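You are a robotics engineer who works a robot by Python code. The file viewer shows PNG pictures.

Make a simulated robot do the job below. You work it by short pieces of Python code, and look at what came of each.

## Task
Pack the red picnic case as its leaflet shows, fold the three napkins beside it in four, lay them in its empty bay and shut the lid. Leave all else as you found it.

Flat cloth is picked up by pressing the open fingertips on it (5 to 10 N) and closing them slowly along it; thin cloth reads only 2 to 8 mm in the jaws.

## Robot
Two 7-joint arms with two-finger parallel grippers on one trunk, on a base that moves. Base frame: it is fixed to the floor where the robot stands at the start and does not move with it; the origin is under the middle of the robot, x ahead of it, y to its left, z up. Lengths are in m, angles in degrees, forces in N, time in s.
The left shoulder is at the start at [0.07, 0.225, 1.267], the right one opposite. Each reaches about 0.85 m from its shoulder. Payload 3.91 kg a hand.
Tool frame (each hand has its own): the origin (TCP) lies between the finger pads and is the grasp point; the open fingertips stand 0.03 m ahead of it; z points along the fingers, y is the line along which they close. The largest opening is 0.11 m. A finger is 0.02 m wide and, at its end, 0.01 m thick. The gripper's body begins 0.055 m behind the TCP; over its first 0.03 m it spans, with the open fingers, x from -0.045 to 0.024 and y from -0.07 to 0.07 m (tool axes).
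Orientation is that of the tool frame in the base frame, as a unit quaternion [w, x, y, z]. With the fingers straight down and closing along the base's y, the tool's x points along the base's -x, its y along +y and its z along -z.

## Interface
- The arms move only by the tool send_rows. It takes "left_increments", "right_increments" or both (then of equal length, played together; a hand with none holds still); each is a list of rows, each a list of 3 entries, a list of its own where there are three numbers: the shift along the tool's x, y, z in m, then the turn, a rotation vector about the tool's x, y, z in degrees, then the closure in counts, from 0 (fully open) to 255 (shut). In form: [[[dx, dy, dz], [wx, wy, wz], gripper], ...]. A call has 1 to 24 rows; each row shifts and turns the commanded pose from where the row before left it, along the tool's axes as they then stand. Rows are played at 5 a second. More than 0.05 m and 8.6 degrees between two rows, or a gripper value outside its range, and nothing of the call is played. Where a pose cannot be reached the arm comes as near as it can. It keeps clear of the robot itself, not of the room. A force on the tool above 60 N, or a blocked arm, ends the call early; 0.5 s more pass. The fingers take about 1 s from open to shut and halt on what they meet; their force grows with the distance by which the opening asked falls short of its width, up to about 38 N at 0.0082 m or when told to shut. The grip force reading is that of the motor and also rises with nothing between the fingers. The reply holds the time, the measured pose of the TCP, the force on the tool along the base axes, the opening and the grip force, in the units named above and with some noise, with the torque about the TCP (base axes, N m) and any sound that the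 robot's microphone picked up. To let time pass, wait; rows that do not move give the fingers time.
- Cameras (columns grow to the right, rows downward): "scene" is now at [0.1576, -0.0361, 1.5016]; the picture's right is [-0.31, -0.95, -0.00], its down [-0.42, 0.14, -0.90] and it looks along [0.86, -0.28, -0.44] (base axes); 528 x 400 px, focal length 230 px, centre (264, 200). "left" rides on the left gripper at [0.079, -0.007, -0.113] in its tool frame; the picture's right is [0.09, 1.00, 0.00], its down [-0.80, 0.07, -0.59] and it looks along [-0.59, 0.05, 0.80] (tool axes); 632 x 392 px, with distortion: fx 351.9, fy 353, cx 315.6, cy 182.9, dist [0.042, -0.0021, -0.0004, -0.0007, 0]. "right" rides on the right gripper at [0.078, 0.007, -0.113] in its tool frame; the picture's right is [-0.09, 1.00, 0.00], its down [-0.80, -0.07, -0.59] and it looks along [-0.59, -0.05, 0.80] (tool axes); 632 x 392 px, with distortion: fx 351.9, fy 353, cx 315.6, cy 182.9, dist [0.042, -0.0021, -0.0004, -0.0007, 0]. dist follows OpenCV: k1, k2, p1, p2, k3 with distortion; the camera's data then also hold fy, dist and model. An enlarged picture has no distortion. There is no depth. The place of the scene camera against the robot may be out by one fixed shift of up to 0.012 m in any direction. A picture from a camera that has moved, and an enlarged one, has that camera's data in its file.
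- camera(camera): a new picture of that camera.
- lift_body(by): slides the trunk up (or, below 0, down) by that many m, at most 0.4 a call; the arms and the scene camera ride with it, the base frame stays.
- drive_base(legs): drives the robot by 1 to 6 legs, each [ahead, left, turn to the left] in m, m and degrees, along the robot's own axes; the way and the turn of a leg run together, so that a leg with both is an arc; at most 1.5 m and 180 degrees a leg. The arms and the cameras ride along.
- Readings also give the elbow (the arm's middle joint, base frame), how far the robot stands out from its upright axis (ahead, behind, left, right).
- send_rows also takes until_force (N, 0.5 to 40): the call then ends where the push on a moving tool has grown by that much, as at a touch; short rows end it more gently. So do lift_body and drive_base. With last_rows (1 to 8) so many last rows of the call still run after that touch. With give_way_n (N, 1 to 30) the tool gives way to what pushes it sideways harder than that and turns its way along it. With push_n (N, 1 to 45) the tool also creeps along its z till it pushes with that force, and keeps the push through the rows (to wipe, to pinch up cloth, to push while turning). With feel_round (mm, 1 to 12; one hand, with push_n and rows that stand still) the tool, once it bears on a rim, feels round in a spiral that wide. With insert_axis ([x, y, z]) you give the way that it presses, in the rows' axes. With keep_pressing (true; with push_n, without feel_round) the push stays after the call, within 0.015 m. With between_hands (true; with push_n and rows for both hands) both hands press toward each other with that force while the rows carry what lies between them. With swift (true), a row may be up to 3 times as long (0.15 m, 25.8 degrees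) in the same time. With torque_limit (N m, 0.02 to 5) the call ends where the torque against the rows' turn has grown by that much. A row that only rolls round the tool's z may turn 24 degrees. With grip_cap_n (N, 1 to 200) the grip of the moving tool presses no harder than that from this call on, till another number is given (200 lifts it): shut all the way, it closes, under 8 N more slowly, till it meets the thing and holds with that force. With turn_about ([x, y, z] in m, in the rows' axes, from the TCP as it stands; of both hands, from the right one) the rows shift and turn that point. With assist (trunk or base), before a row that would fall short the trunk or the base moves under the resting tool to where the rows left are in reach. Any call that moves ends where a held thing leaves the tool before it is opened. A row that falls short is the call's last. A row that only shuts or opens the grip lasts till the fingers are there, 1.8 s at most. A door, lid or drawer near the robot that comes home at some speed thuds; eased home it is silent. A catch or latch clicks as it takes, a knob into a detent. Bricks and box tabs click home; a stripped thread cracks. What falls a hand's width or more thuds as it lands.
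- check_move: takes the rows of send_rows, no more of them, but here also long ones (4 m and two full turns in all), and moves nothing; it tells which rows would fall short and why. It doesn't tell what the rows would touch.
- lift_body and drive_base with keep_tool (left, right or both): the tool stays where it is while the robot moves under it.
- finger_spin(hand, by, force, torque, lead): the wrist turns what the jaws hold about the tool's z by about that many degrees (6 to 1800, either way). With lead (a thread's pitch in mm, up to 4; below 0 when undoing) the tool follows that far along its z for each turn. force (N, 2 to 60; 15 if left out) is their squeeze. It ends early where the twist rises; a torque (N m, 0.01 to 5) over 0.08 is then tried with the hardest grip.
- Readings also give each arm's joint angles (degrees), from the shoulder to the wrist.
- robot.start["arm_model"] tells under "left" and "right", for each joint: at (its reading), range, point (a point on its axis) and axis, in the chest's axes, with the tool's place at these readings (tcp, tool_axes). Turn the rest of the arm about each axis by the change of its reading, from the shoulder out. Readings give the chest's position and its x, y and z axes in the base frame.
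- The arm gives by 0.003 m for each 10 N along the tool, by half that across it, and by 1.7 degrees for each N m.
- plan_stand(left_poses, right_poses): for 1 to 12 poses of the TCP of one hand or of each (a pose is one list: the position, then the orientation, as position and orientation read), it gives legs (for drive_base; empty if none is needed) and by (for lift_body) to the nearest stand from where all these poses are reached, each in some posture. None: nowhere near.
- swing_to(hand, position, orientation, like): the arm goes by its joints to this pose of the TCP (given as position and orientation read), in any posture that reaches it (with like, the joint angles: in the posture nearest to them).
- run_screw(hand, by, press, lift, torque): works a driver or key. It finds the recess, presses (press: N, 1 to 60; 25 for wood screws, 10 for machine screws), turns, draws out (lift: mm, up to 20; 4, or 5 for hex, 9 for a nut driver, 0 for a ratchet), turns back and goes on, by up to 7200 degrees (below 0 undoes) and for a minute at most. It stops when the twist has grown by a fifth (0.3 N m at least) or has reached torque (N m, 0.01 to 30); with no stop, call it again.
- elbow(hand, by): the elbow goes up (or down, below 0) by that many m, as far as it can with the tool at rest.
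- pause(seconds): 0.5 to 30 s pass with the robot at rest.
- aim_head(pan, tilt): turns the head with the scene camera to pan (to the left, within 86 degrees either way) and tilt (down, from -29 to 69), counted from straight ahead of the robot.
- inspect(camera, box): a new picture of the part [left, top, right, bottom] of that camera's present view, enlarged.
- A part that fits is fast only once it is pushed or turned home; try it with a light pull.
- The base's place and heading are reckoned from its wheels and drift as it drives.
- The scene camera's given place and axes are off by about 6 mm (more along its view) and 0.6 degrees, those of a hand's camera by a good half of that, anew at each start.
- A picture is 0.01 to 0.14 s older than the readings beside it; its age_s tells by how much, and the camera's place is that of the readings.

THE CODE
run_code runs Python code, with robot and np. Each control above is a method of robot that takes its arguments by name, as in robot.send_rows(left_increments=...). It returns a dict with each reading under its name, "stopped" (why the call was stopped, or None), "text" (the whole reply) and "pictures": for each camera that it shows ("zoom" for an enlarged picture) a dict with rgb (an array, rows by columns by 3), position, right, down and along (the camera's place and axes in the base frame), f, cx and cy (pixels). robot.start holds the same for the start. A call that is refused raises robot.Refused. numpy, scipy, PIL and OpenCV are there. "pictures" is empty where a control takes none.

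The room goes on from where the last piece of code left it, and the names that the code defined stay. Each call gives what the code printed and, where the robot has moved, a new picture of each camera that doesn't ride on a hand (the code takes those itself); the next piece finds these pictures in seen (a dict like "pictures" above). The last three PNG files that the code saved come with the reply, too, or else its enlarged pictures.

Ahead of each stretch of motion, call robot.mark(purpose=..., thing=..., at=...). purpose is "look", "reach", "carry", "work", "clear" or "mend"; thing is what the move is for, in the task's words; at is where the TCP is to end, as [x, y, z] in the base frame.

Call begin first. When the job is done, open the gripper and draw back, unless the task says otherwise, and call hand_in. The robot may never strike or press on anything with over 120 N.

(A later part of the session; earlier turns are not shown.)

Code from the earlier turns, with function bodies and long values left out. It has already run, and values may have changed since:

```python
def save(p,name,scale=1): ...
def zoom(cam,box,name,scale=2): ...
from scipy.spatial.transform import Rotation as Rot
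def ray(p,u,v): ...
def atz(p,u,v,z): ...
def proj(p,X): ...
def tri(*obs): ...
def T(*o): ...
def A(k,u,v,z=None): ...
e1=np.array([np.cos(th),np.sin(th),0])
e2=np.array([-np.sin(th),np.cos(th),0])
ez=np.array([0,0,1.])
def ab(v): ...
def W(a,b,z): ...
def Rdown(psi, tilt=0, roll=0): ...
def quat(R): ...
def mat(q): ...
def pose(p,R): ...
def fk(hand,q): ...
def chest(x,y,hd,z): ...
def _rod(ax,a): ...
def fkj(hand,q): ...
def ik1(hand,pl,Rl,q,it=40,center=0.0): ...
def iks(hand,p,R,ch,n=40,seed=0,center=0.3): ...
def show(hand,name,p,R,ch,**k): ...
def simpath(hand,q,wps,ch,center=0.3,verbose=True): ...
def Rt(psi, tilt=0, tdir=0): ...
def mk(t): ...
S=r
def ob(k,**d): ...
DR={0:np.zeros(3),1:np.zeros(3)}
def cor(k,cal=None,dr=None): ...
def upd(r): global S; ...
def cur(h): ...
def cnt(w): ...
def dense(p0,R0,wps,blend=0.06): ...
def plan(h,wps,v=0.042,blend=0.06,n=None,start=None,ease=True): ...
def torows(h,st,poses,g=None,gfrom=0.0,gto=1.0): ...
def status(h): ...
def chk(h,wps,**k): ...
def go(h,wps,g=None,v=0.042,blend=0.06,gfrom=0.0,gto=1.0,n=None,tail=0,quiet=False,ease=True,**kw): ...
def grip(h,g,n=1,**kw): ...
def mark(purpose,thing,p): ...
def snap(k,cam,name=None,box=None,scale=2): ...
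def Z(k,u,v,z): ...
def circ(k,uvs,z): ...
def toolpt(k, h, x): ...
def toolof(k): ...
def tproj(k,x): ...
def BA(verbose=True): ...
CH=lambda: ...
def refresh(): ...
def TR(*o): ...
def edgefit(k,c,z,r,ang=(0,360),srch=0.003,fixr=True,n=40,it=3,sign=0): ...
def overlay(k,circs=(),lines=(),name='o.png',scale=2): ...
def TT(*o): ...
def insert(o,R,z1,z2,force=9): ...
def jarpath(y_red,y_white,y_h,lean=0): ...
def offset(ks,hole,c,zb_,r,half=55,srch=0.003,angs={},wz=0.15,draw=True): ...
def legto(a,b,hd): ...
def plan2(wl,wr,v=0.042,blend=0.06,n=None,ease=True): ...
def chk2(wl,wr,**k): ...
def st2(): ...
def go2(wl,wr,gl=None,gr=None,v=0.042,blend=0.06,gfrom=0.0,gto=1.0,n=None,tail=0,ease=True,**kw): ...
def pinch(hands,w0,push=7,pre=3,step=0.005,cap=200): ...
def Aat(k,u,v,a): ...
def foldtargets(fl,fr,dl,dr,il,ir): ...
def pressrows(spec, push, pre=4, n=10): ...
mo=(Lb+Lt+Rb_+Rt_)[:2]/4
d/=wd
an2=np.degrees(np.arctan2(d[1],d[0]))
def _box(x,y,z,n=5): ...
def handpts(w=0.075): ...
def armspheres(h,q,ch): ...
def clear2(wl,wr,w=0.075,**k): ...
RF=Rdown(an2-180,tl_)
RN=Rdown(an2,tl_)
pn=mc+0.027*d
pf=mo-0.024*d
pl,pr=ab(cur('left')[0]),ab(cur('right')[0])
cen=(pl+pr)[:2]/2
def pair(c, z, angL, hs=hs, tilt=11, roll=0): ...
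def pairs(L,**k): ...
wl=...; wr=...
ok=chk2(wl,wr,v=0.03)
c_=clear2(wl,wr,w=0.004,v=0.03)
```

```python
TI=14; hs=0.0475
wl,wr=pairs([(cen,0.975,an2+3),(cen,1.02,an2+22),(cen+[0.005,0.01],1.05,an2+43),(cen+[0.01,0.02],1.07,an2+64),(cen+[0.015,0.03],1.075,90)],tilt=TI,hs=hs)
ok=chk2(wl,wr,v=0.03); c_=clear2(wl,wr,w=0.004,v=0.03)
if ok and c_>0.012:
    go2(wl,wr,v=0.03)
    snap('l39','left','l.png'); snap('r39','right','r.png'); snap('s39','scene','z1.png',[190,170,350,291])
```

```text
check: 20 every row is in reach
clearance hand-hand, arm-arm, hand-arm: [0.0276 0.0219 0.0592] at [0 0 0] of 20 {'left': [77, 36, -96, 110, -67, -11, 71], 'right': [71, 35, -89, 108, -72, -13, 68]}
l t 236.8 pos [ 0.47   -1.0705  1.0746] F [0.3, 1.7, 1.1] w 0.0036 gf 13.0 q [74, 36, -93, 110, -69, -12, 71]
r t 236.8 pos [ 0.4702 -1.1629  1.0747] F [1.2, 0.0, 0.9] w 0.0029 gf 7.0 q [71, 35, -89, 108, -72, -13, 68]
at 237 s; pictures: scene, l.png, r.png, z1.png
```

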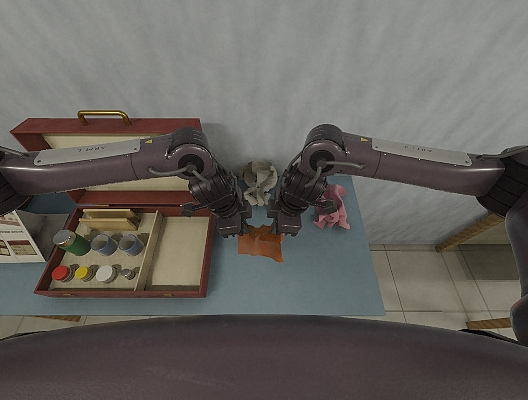

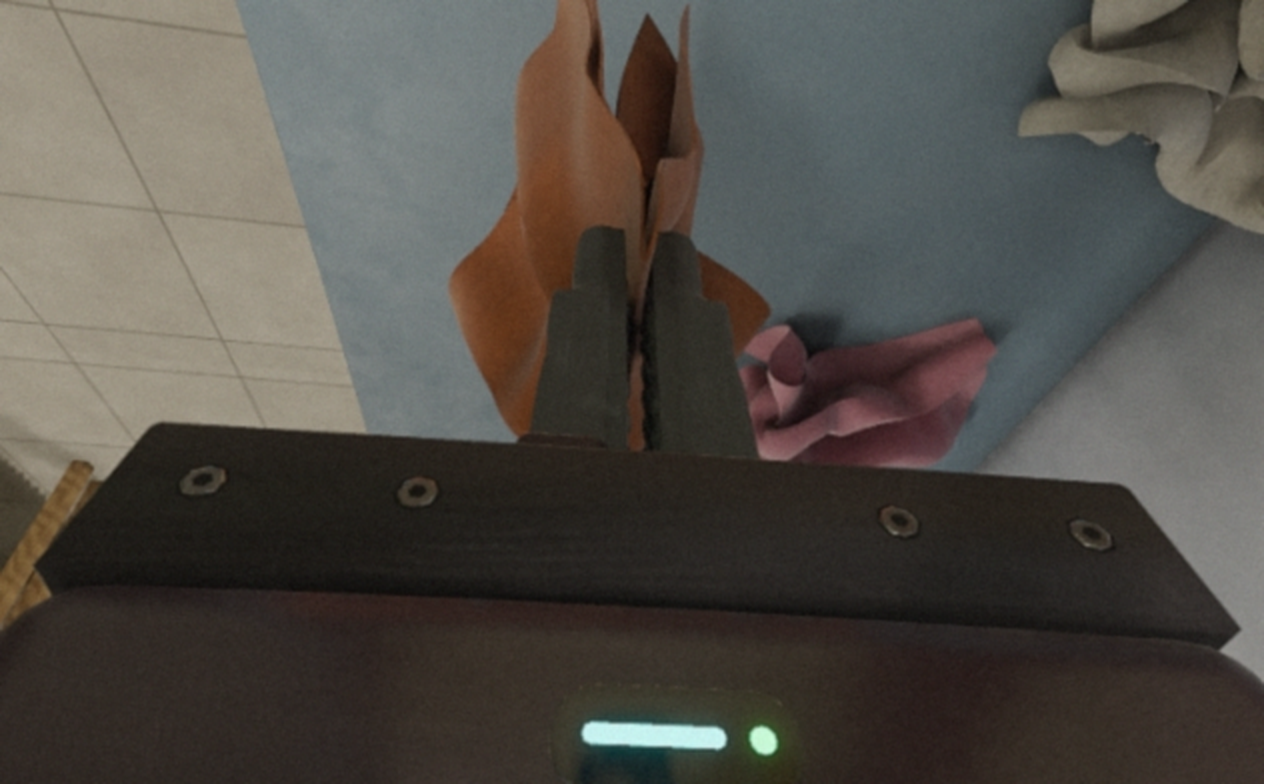

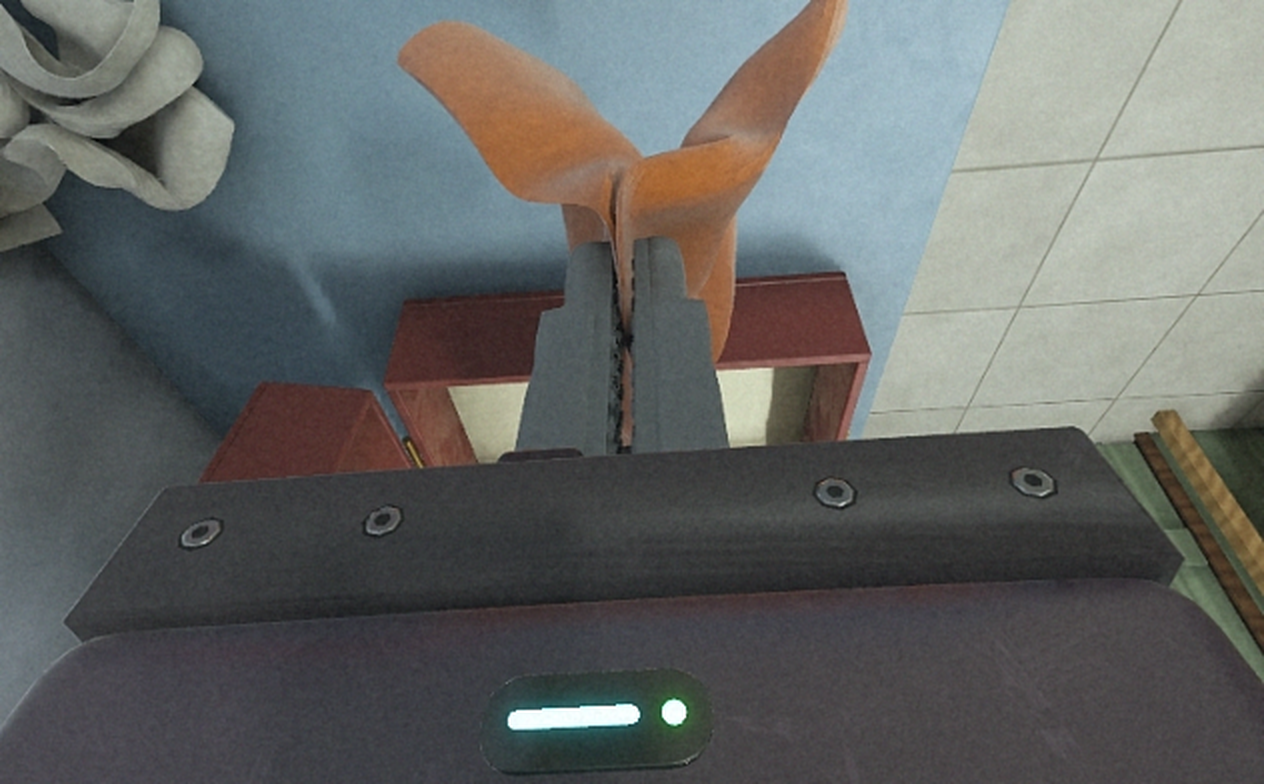

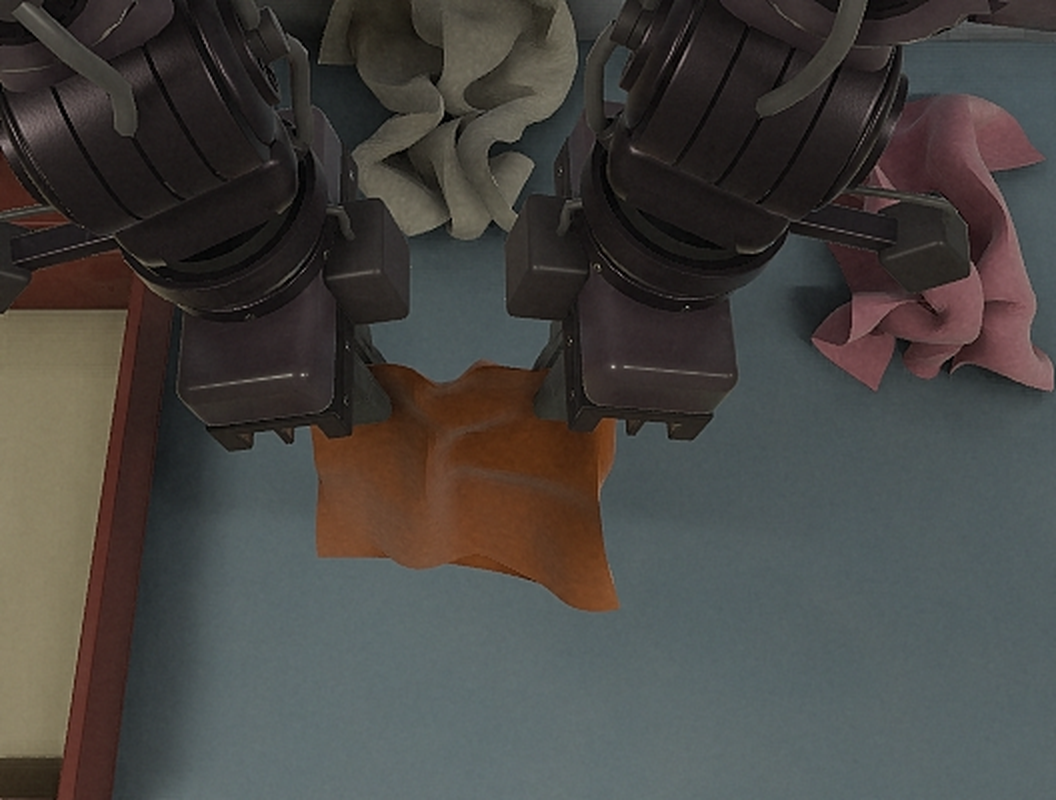

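```python
mark('carry','orange napkin',W(0.50,-0.836,0.87))
upd(robot.drive_base(legs=[[0.0,0.28,0.0]])); st2(); print(S['robot x, y, heading'],ab(np.array(S['chest position'])))
REF=3; DR[3]=np.zeros(3)
snap('s40','scene','z1.png',[180,180,350,309])
snap('r40','right','r.png')
```

```text
l t 239.4 pos [ 0.4741 -0.7911  1.0749] F [0.9, 0.8, 1.6] w 0.0036 gf 13.1 q [74, 36, -93, 110, -69, -12, 71]
r t 239.4 pos [ 0.4746 -0.8833  1.0745] F [0.5, 0.7, 0.5] w 0.0029 gf 6.3 q [71, 35, -89, 108, -72, -13, 68]
[0.3792, -0.7444, 21.1] [ 0.0848 -0.8371  1.441 ]
at 240 s; pictures: scene, z1.png, r.png
```

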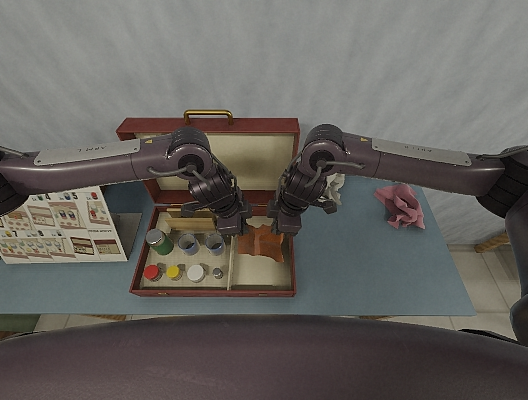

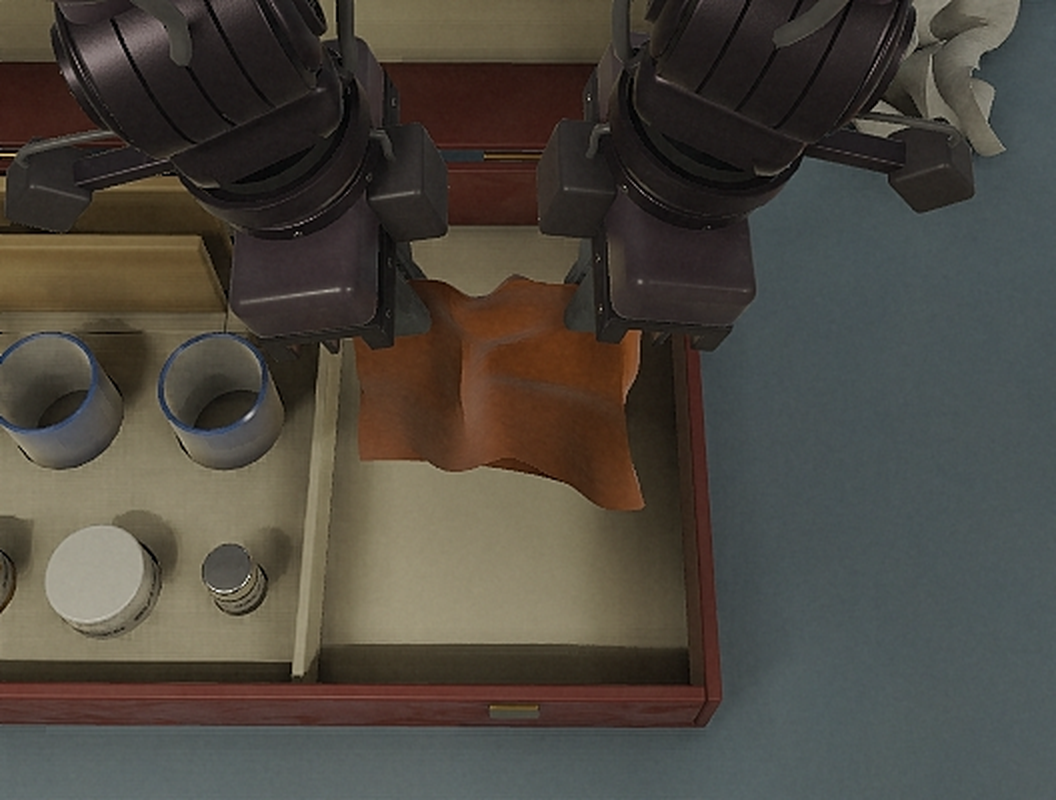

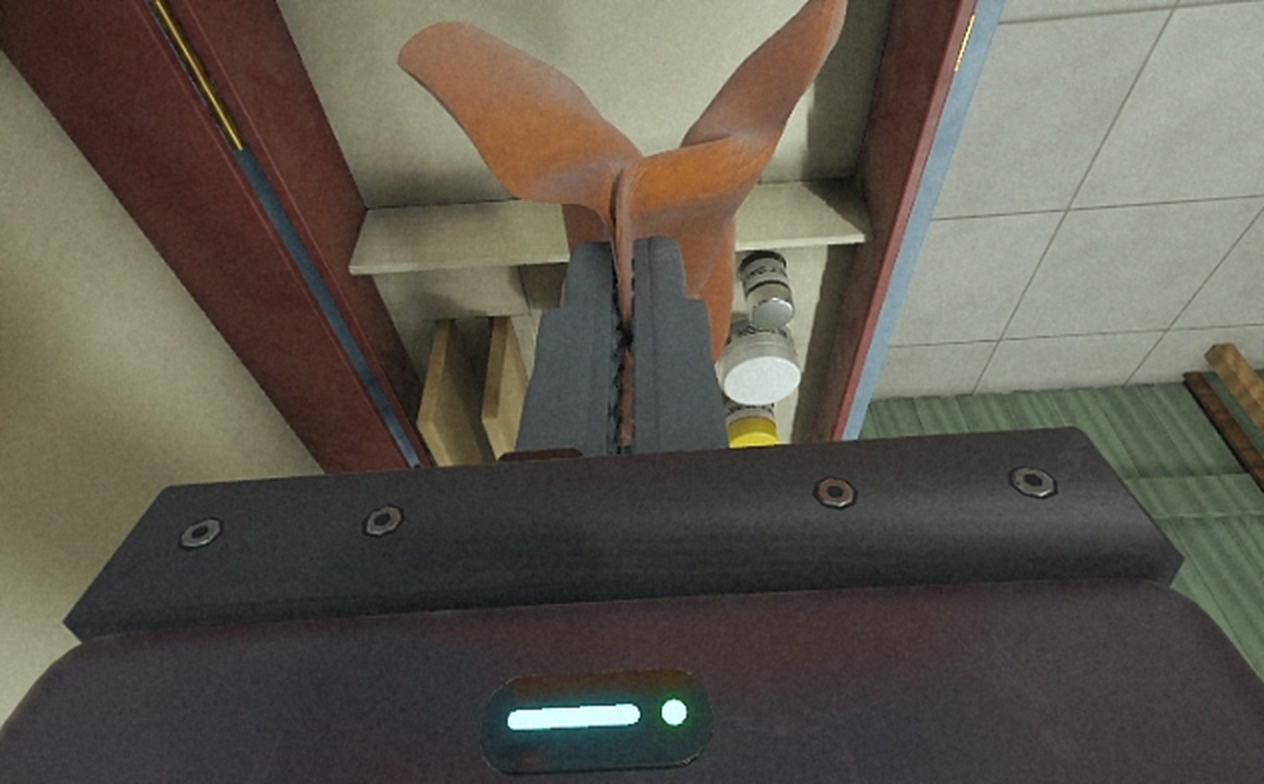

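```python
print(Z('s40',705,686,0.893),Z('s40',721,700,0.893),Z('s40',335,420,0.827),Z('s40',322,640,0.827),Z('s40',688,640,0.827),Z('s40',674,420,0.827),Z('s40',490,226,0.827),Z('s40',226,567,0.891))
def obst(db=0.0,da=0.0):
    B={'right wall':(0.338,0.637,-0.9445,-0.936,0.82,0.893),'front wall':(0.337,0.347,-0.9445,-0.44,0.82,0.893),'back wall':(0.628,0.64,-0.9445,-0.44,0.82,0.897),'divider':(0.345,0.63,-0.741,-0.733,0.82,0.878),
       'cups':(0.462,0.523,-0.712,-0.56,0.82,0.907),'shaker':(0.385,0.413,-0.711,-0.68,0.82,0.893),'boards':(0.556,0.605,-0.674,-0.51,0.82,0.938),'flask':(0.465,0.523,-0.53,-0.47,0.82,0.952),'jars':(0.372,0.428,-0.655,-0.46,0.82,0.888),'table':(0.28,0.83,-1.51,0.1,0.78,0.819),'wall':(0.832,0.9,-2,0.5,0,2)}
    return {k:(np.array([v[0]+da,v[2]+db,v[4]]),np.array([v[1]+da,v[3]+db,v[5]])) for k,v in B.items()}
OBST=obst(); LID=dict(on=True,da=0.0,db=0.0)
def envclear(wl,wr,w=0.004,skip=(),**k):
    pl=plan2(wl,wr,**k); HP=handpts(w); best={}
    t=np.linspace(0,2*np.pi,12); HP=np.vstack([HP,[[0.06*np.cos(a),0.06*np.sin(a),z] for a in t for z in (-0.17,-0.21,-0.25,-0.30)]])
    E=np.array([e1,e2,ez])
    for h,(st,ps) in pl.items():
        for i,(p,R) in enumerate(ps):
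            Q=(HP@R.T+p)@E.T; D={n:np.linalg.norm(np.maximum(np.maximum(lo-Q,Q-hi),0),axis=1).min() for n,(lo,hi) in OBST.items() if n not in skip}
            if LID['on']:
                s_,c_=np.sin(np.radians(9.8)),np.cos(np.radians(9.8)); L=np.stack([(Q[:,0]-0.644-LID['da'])*c_-(Q[:,2]-0.896)*s_,Q[:,1]-LID['db'],(Q[:,0]-0.644-LID['da'])*s_+(Q[:,2]-0.896)*c_],1)
                for n,(lo,hi) in {'lid side':([0,-0.946,0],[0.073,-0.937,0.30]),'lid top':([0,-0.946,0.29],[0.073,-0.44,0.30]),'lid back':([0.062,-0.946,0],[0.073,-0.44,0.30]),'lid bottom':([0,-0.946,0],[0.073,-0.44,0.009])}.items():
                    D[n]=np.linalg.norm(np.maximum(np.maximum(np.array(lo)-L,L-np.array(hi)),0),axis=1).min()
            for n,d_ in D.items():
                if d_<best.get((h,n),(9,))[0]: best[(h,n)]=(round(float(d_),4),i)
    print('near:',{k:v for k,v in best.items() if v[0]<0.025}); return min(v[0] for v in best.values())
def pairr(L,**k):
    ps=[pair((a,b),z,90,roll=ro,**k) for a,b,z,ro in L]; return [p[0] for p in ps],[p[1] for p in ps]
bc_=-0.836
wl,wr=pairr([(0.55,bc_,1.06,-12),(0.575,bc_,1.005,-22),(0.54,bc_,0.972,-22),(0.452,bc_,0.878,-22)],tilt=12,hs=0.0465)
chk2(wl,wr,v=0.025,blend=0.02); clear2(wl,wr,w=0.004,v=0.025,blend=0.02); envclear(wl,wr,v=0.025,blend=0.02)
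```

```text
[ 0.3435 -0.9308  0.893 ] [ 0.337  -0.9379  0.893 ] [ 0.5046 -0.7376  0.827 ] [ 0.3823 -0.7371  0.827 ] [ 0.3789 -0.9319  0.827 ] [ 0.5012 -0.9334  0.827 ] [ 0.6297 -0.8278  0.827 ] [ 0.4045 -0.6953  0.891 ]
check: 14 every row is in reach
clearance hand-hand, arm-arm, hand-arm: [0.0295 0.0384 0.0622] at [13  3  3] of 14 {'left': [52, 32, -112, 95, -17, -43, 35], 'right': [50, 32, -110, 95, -17, -43, 32]}
near: {('left', 'divider'): (0.0246, 13), ('left', 'table'): (0.0224, 13), ('right', 'right wall'): (0.0197, 13), ('right', 'table'): (0.0224, 13)}
at 240 s; pictures: scene
```

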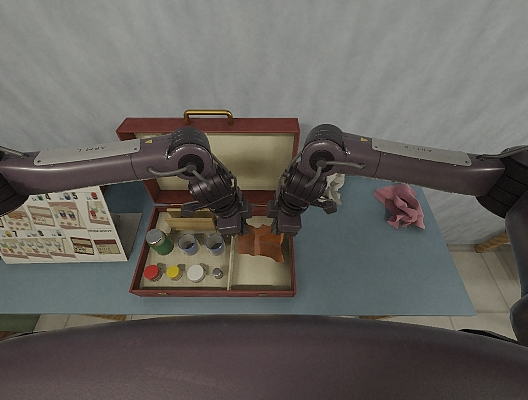

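```python
OBST=obst(db=0.004); LID['db']=0.004; bc_=-0.834
wl,wr=pairr([(0.55,bc_,1.06,-12),(0.578,bc_,1.005,-22),(0.545,bc_,0.975,-22),(0.51,bc_,0.945,-22)],tilt=12,hs=0.0465)
go2(wl,wr,v=0.022,blend=0.02)
snap('l41','left','l.png'); snap('r41','right','r.png'); snap('s41','scene','z1.png',[205,195,325,286])
```

```text
l t 243.5 pos [ 0.5102 -0.7849  0.9456] F [2.6, 1.3, 1.9] w 0.0036 gf 13.1 q [62, 34, -108, 100, -32, -39, 44]
r t 243.5 pos [ 0.5097 -0.8778  0.9452] F [0.6, 0.1, 0.0] w 0.0029 gf 7.8 q [59, 33, -104, 99, -34, -40, 42]
at 244 s; pictures: scene, l.png, r.png, z1.png
```

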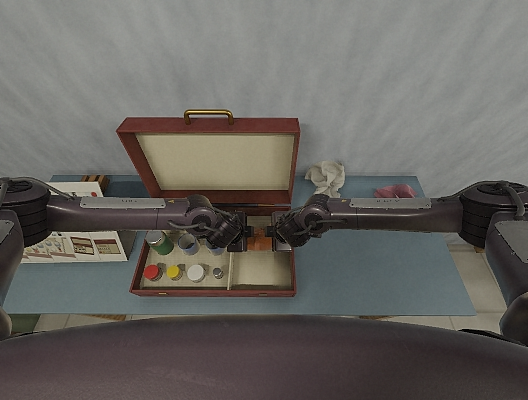

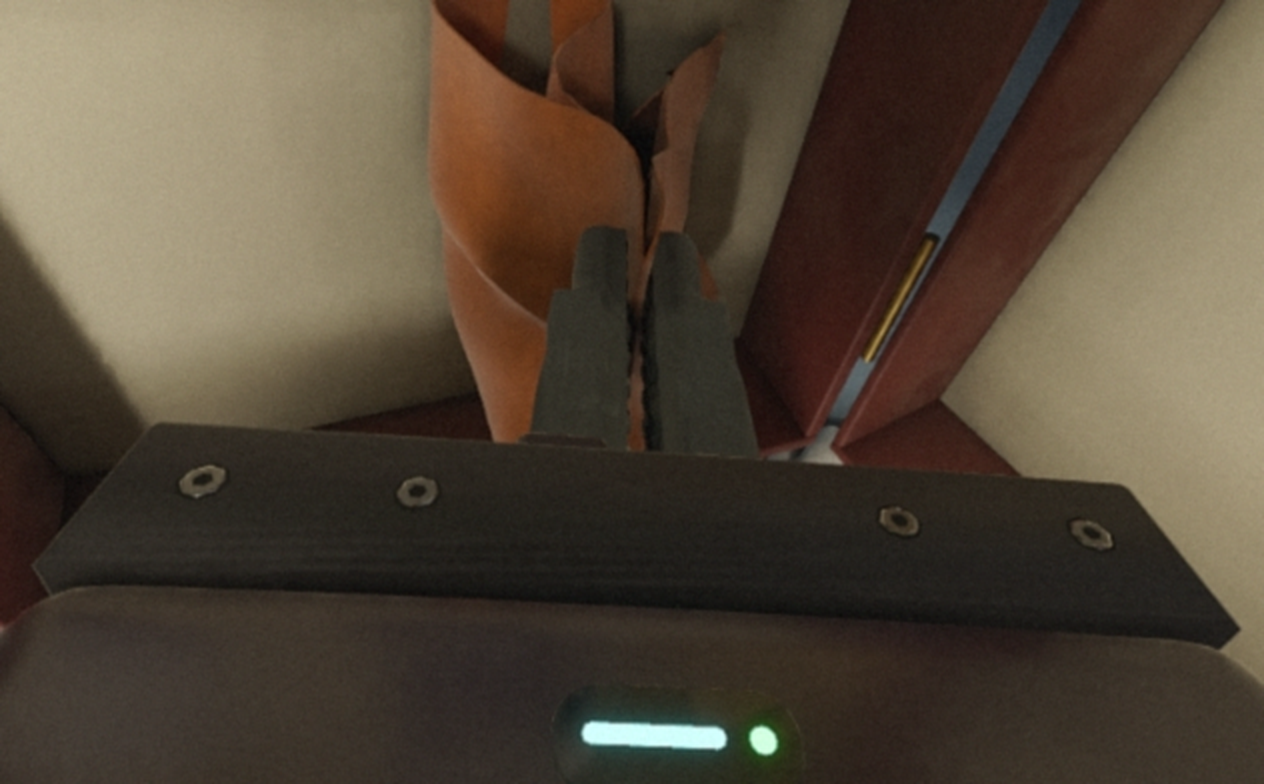

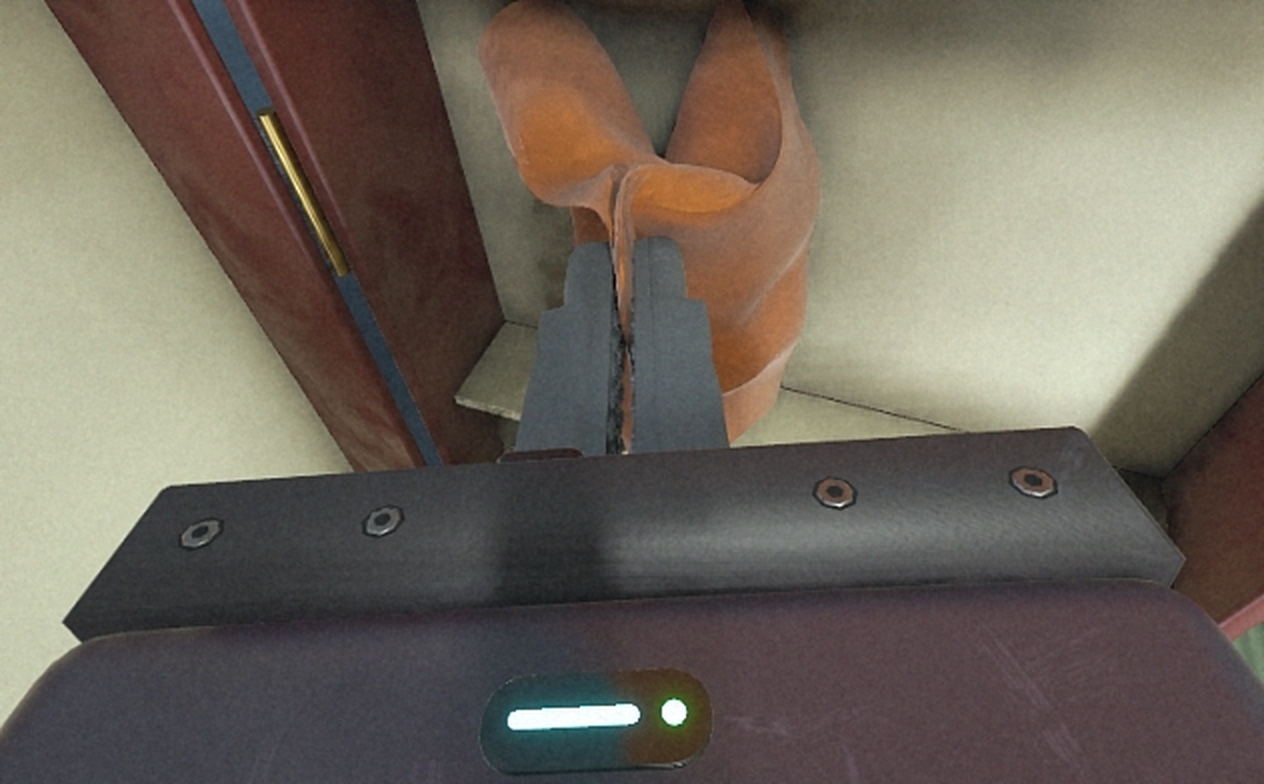

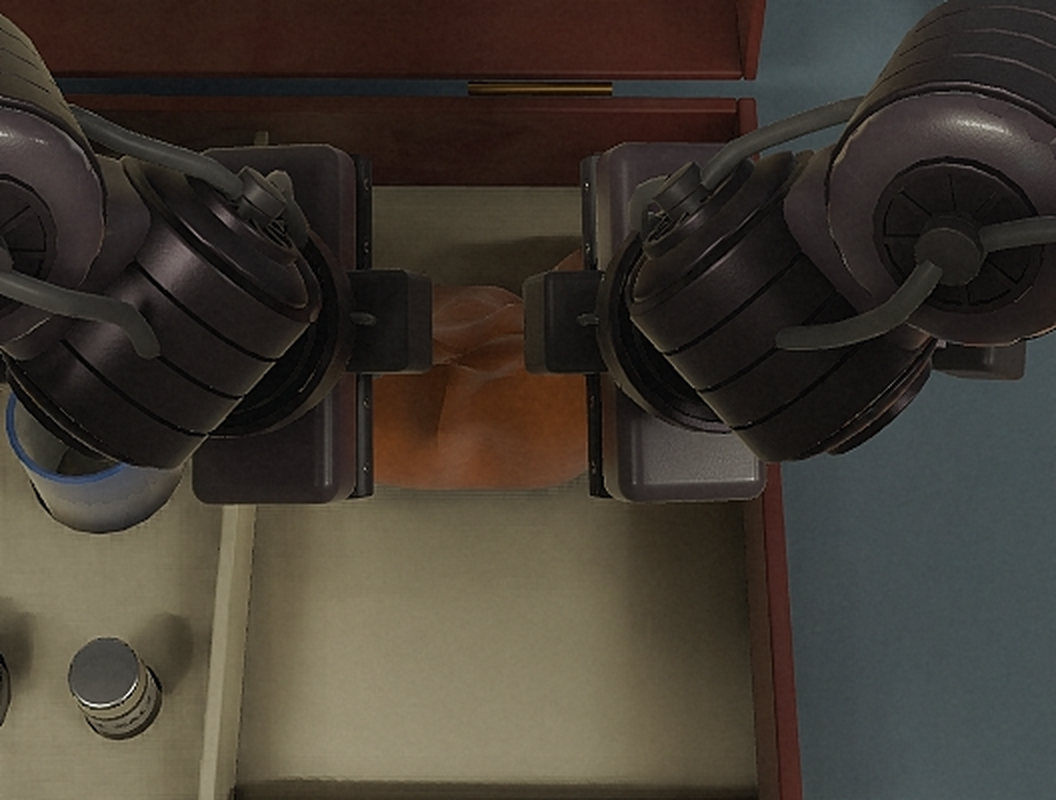

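```python
wl,wr=pairr([(0.45,bc_,0.925,-18),(0.405,bc_,0.895,-8),(0.395,bc_,0.88,-5)],tilt=12,hs=0.0465)
ok=chk2(wl,wr,v=0.02,blend=0.02); c1=clear2(wl,wr,w=0.004,v=0.02,blend=0.02); c2=envclear(wl,wr,v=0.02,blend=0.02)
if ok and c1>0.012 and c2>0.008:
    go2(wl,wr,v=0.02,blend=0.02)
    snap('l42','left','l.png'); snap('r42','right','r.png'); snap('s42','scene','z1.png',[205,205,325,296])
```

```text
check: 9 every row is in reach
clearance hand-hand, arm-arm, hand-arm: [0.0292 0.0444 0.0649] at [0 7 7] of 9 {'left': [49, 32, -104, 97, -40, -35, 48], 'right': [47, 32, -101, 96, -40, -35, 45]}
near: {}
l t 245.9 pos [ 0.3954 -0.7881  0.8793] F [2.3, 1.5, 2.2] w 0.0036 gf 13.3 q [53, 31, -110, 97, -37, -33, 51]
r t 245.9 pos [ 0.3948 -0.8801  0.8803] F [0.7, -0.2, 0.9] w 0.0033 gf 8.2 q [51, 31, -107, 97, -38, -33, 49]
at 246 s; pictures: scene, l.png, r.png, z1.png
```

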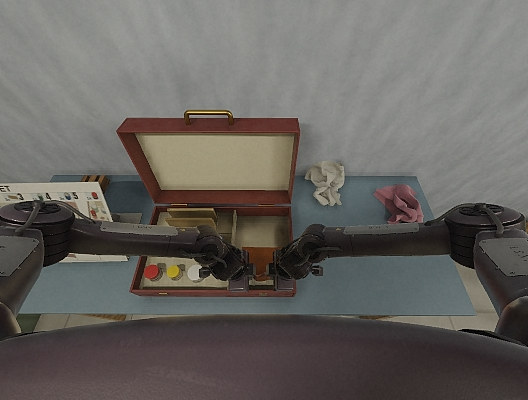

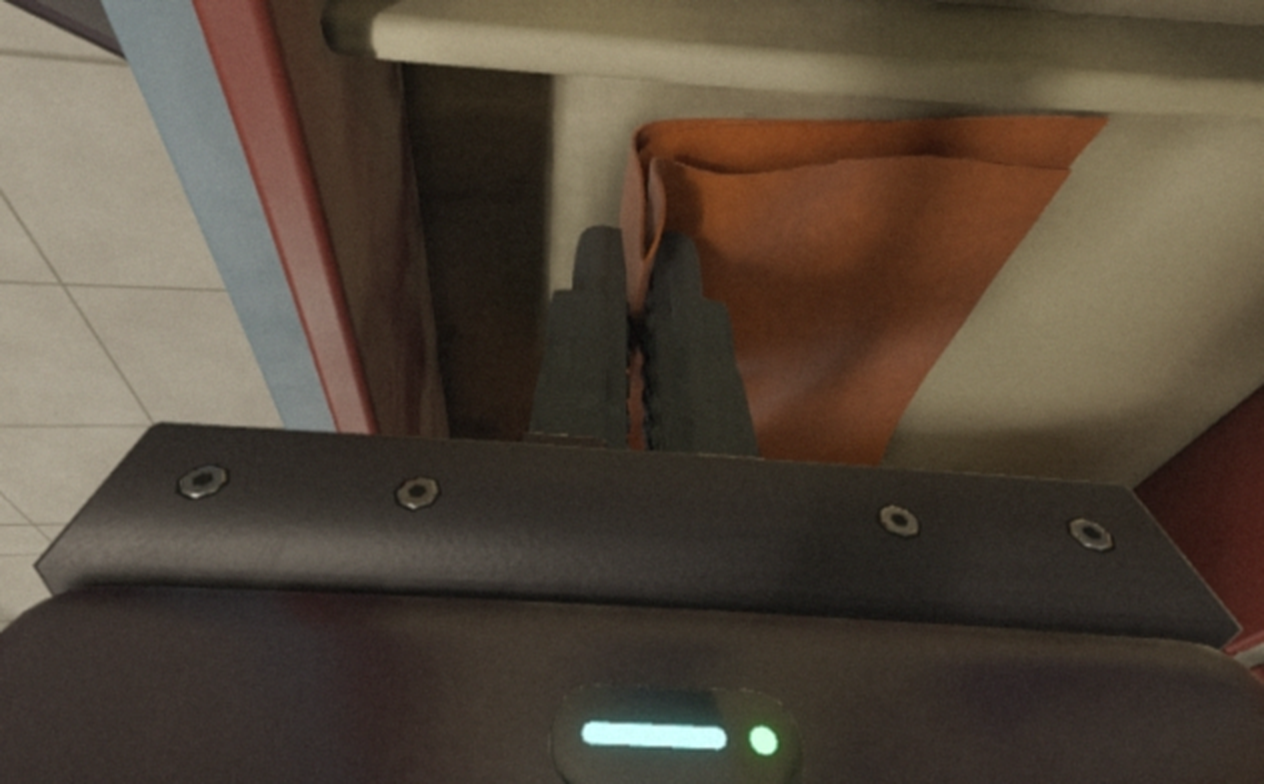

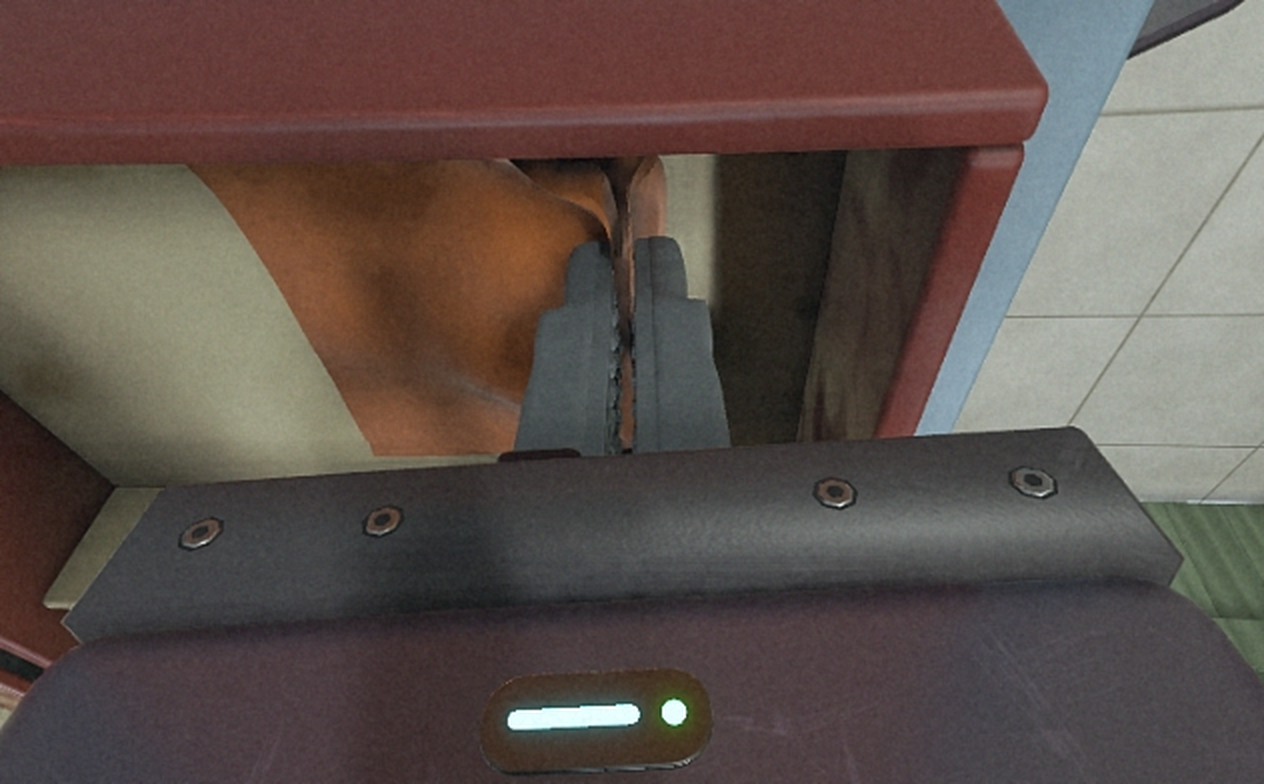

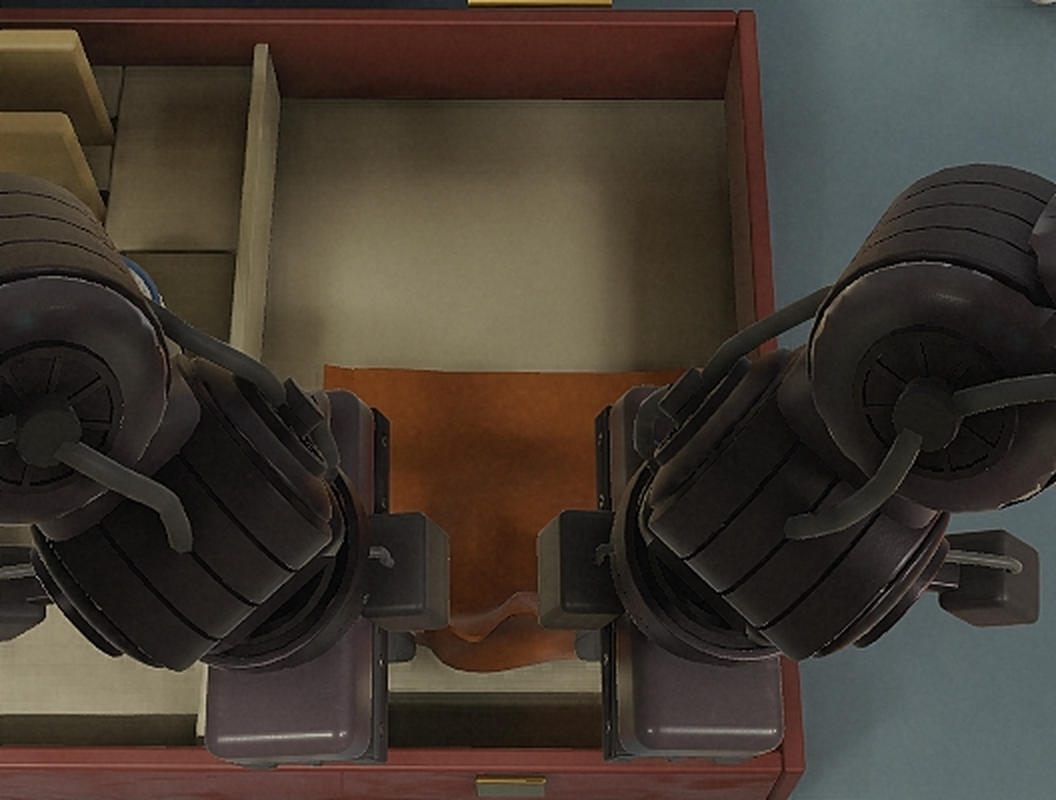

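```python
import inspect as _ins
st2()
snap('s','scene','a.png',[205,205,325,296])
snap('l','left','b.png')
snap('r','right','c.png')
```

```text
l t 245.9 pos [ 0.3954 -0.7881  0.8793] F [2.3, 1.5, 2.2] w 0.0036 gf 13.3 q [53, 31, -110, 97, -37, -33, 51]
r t 245.9 pos [ 0.3948 -0.8801  0.8803] F [0.7, -0.2, 0.9] w 0.0033 gf 8.2 q [51, 31, -107, 97, -38, -33, 49]
at 246 s; pictures: a.png, b.png, c.png
```

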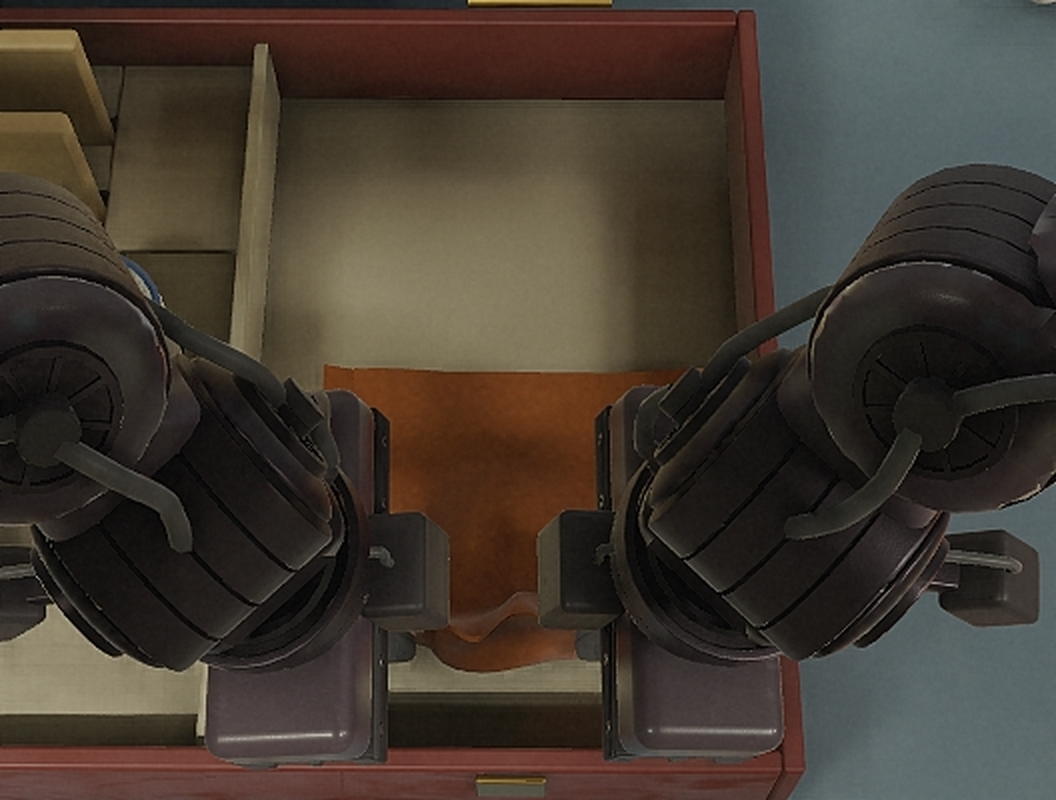

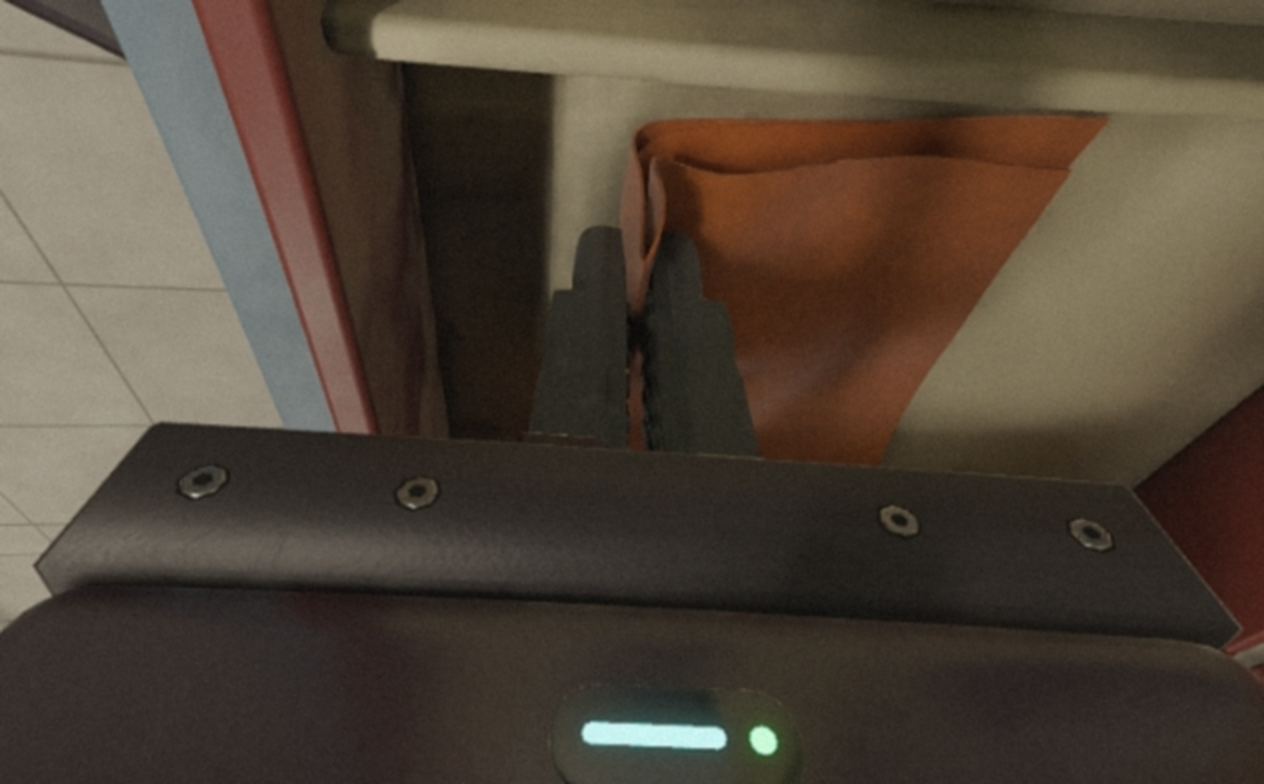

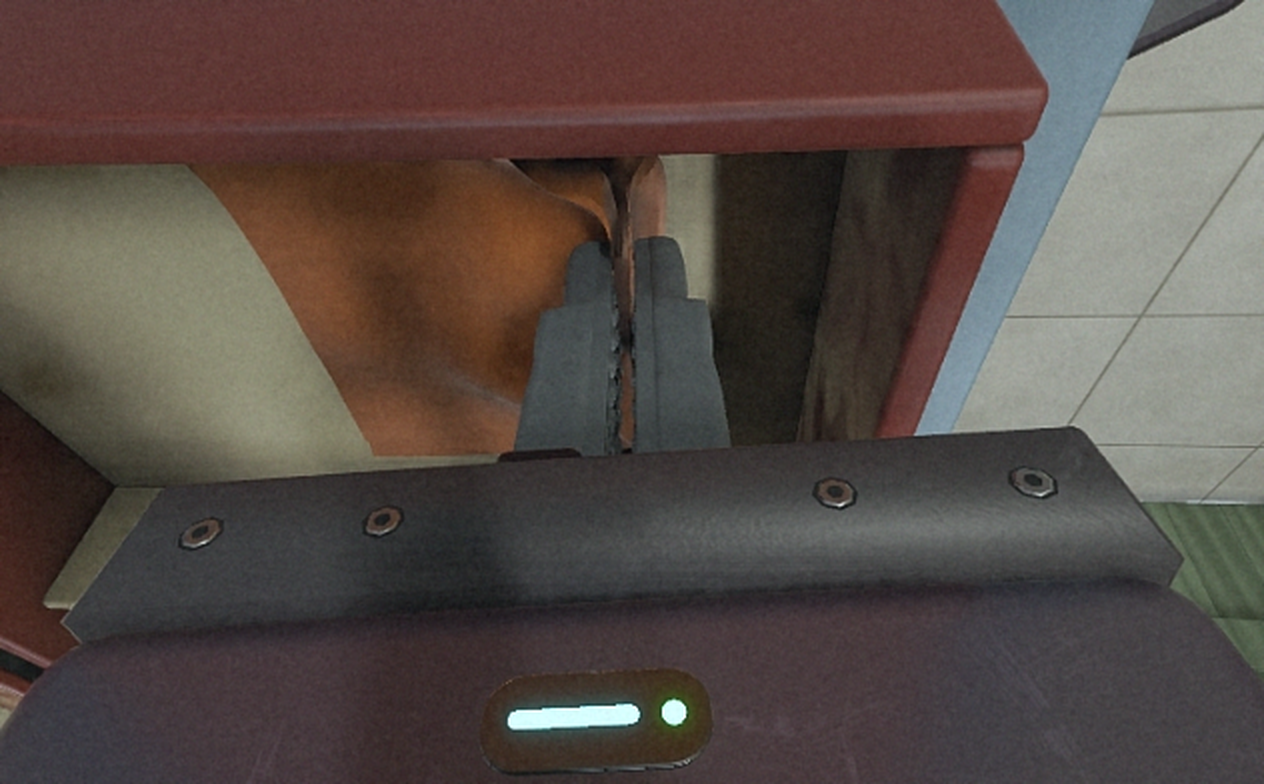

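```python
np.set_printoptions(precision=4,suppress=True)
def tabv(v): return ab(np.array(v))-ab(np.zeros(3))
for h in 'lr':
    p,R=cur('left' if h=='l' else 'right')
    print(h,ab(p),'x',tabv(R[:,0]),'y',tabv(R[:,1]),'z',tabv(R[:,2]),'tip',ab(p+0.03*R[:,2]))
for uv in [(325,366),(680,372),(480,668),(480,635)]:
    print(uv,ab(Z('s',*uv,0.832)),ab(Z('s',*uv,0.87)))
print(OBST if not callable(OBST) else 'call')
for (a,z,r,w) in [(0.395,0.88,-5,0.004),(0.385,0.876,-20,0.004),(0.385,0.876,-25,0.004),(0.39,0.876,-25,0.004),(0.397,0.882,-25,0.025),(0.385,0.91,-25,0.025),(0.375,0.93,-25,0.025)]:
    wl,wr=pairr([(a,bc_,z,r)],tilt=12,hs=0.0465)
    print(a,z,r,w,chk2(wl,wr))
    print(envclear(wl,wr,w=w))
```

```text
l [ 0.3954 -0.7881  0.8793] x [ 0.0161  0.9785 -0.2057] y [0.996  0.0025 0.0898] z [ 0.0884 -0.2063 -0.9745] tip [ 0.3981 -0.7943  0.8501]
r [ 0.3948 -0.8801  0.8803] x [ 0.0098 -0.9766 -0.2148] y [-0.9962  0.0091 -0.0871] z [ 0.0871  0.2148 -0.9728] tip [ 0.3974 -0.8736  0.8511]
(325, 366) [ 0.1852 -0.8994  0.832 ] [ 0.1705 -0.8974  0.87  ]
(680, 372) [ 0.1269 -1.0314  0.832 ] [ 0.115 -1.023  0.87 ]
(480, 668) [ 0.0508 -0.9127  0.832 ] [ 0.0426 -0.9101  0.87  ]
(480, 635) [ 0.062  -0.9172  0.832 ] [ 0.0533 -0.9144  0.87  ]
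{'right wall': (array([ 0.338 , -0.9405,  0.82  ]), array([ 0.637, -0.932,  0.893])), 'front wall': (array([ 0.337 , -0.9405,  0.82  ]), array([ 0.347, -0.436,  0.893])), 'back wall': (array([ 0.628 , -0.9405,  0.82  ]), array([ 0.64 , -0.436,  0.897])), 'divider': (array([ 0.345, -0.737,  0.82 ]), array([ 0.63 , -0.729,  0.878])), 'cups': (array([ 0.462, -0.708,  0.82 ]), array([ 0.523, -0.556,  0.907])), 'shaker': (array([ 0.385, -0.707,  0.82 ]), array([ 0.413, -0.676,  0.893])), 'boards': (array([ 0.556, -0.67 ,  0.82 ]), array([ 0.605, -0.506,  0.938])), 'flask': (array([ 0.465, -0.526,  0.82 ]), array([ 0.523, -0.466,  0.952])), 'jars': (array([ 0.372, -0.651,  0.82 ]), array([ 0.428, -0.456,  0.888])), 'table': (array([ 0.28 , -1.506,  0.78 ]), array([0.83 , 0.104, 0.819])), 'wall': (array([ 0.832, -1.996,  0.   ]), array([0.9  , 0.504, 2.   ]))}
check: 1 every row is in reach
0.395 0.88 -5 0.004 True
near: {}
0.0276
check: 3 every row is in reach
0.385 0.876 -20 0.004 True
near: {('left', 'front wall'): (0.0099, 2), ('left', 'table'): (0.0206, 2), ('right', 'right wall'): (0.0229, 2), ('right', 'front wall'): (0.0099, 2), ('right', 'table'): (0.0206, 2)}
0.0099
check: 3 every row is in reach
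0.385 0.876 -25 0.004 True
near: {('left', 'front wall'): (0.008, 2), ('left', 'table'): (0.0201, 2), ('right', 'right wall'): (0.0206, 2), ('right', 'front wall'): (0.008, 2), ('right', 'table'): (0.0201, 2)}
0.008
check: 3 every row is in reach
0.39 0.876 -25 0.004 True
near: {('left', 'front wall'): (0.0109, 2), ('left', 'table'): (0.0201, 2), ('right', 'right wall'): (0.0202, 2), ('right', 'front wall'): (0.0109, 2), ('right', 'table'): (0.0201, 2)}
0.0109
check: 3 every row is in reach
0.397 0.882 -25 0.025 True
near: {('left', 'front wall'): (0.0106, 2), ('left', 'table'): (0.0216, 2), ('right', 'right wall'): (0.0208, 2), ('right', 'front wall'): (0.0106, 2), ('right', 'table'): (0.0216, 2)}
0.0106
check: 3 every row is in reach
0.385 0.91 -25 0.025 True
near: {('left', 'front wall'): (0.0111, 2), ('right', 'front wall'): (0.0111, 2)}
0.0111
check: 3 every row is in reach
0.375 0.93 -25 0.025 True
near: {('left', 'front wall'): (0.0099, 1), ('right', 'front wall'): (0.01, 1)}
0.0099
at 246 s; pictures: scene
```

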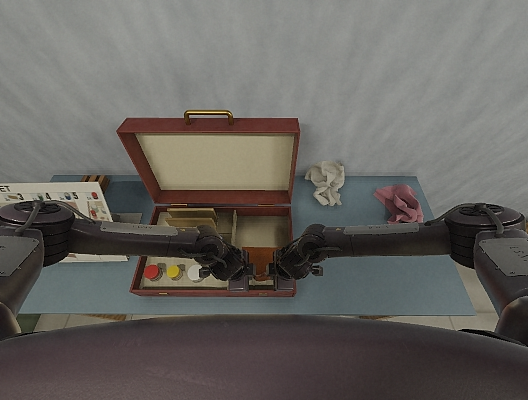

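```python
import dis
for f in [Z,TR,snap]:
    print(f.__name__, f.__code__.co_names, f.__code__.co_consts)
print(ab(Z('s',162,183,0.832)), Z('s',325,366,0.832))
dis.dis(Z)
```

```text
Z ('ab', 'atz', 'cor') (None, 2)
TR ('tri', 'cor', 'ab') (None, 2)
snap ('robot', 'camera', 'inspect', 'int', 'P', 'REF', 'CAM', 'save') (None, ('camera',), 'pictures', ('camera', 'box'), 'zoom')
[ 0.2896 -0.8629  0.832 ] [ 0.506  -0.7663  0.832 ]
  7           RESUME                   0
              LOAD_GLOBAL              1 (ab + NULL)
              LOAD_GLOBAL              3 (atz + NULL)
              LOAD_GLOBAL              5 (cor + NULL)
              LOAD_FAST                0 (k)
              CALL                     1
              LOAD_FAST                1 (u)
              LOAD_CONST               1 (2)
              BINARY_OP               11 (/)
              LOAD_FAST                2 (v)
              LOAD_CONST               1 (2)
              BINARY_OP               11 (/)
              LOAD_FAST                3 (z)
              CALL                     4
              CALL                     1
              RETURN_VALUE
at 246 s; pictures: none, as the robot has not moved
```

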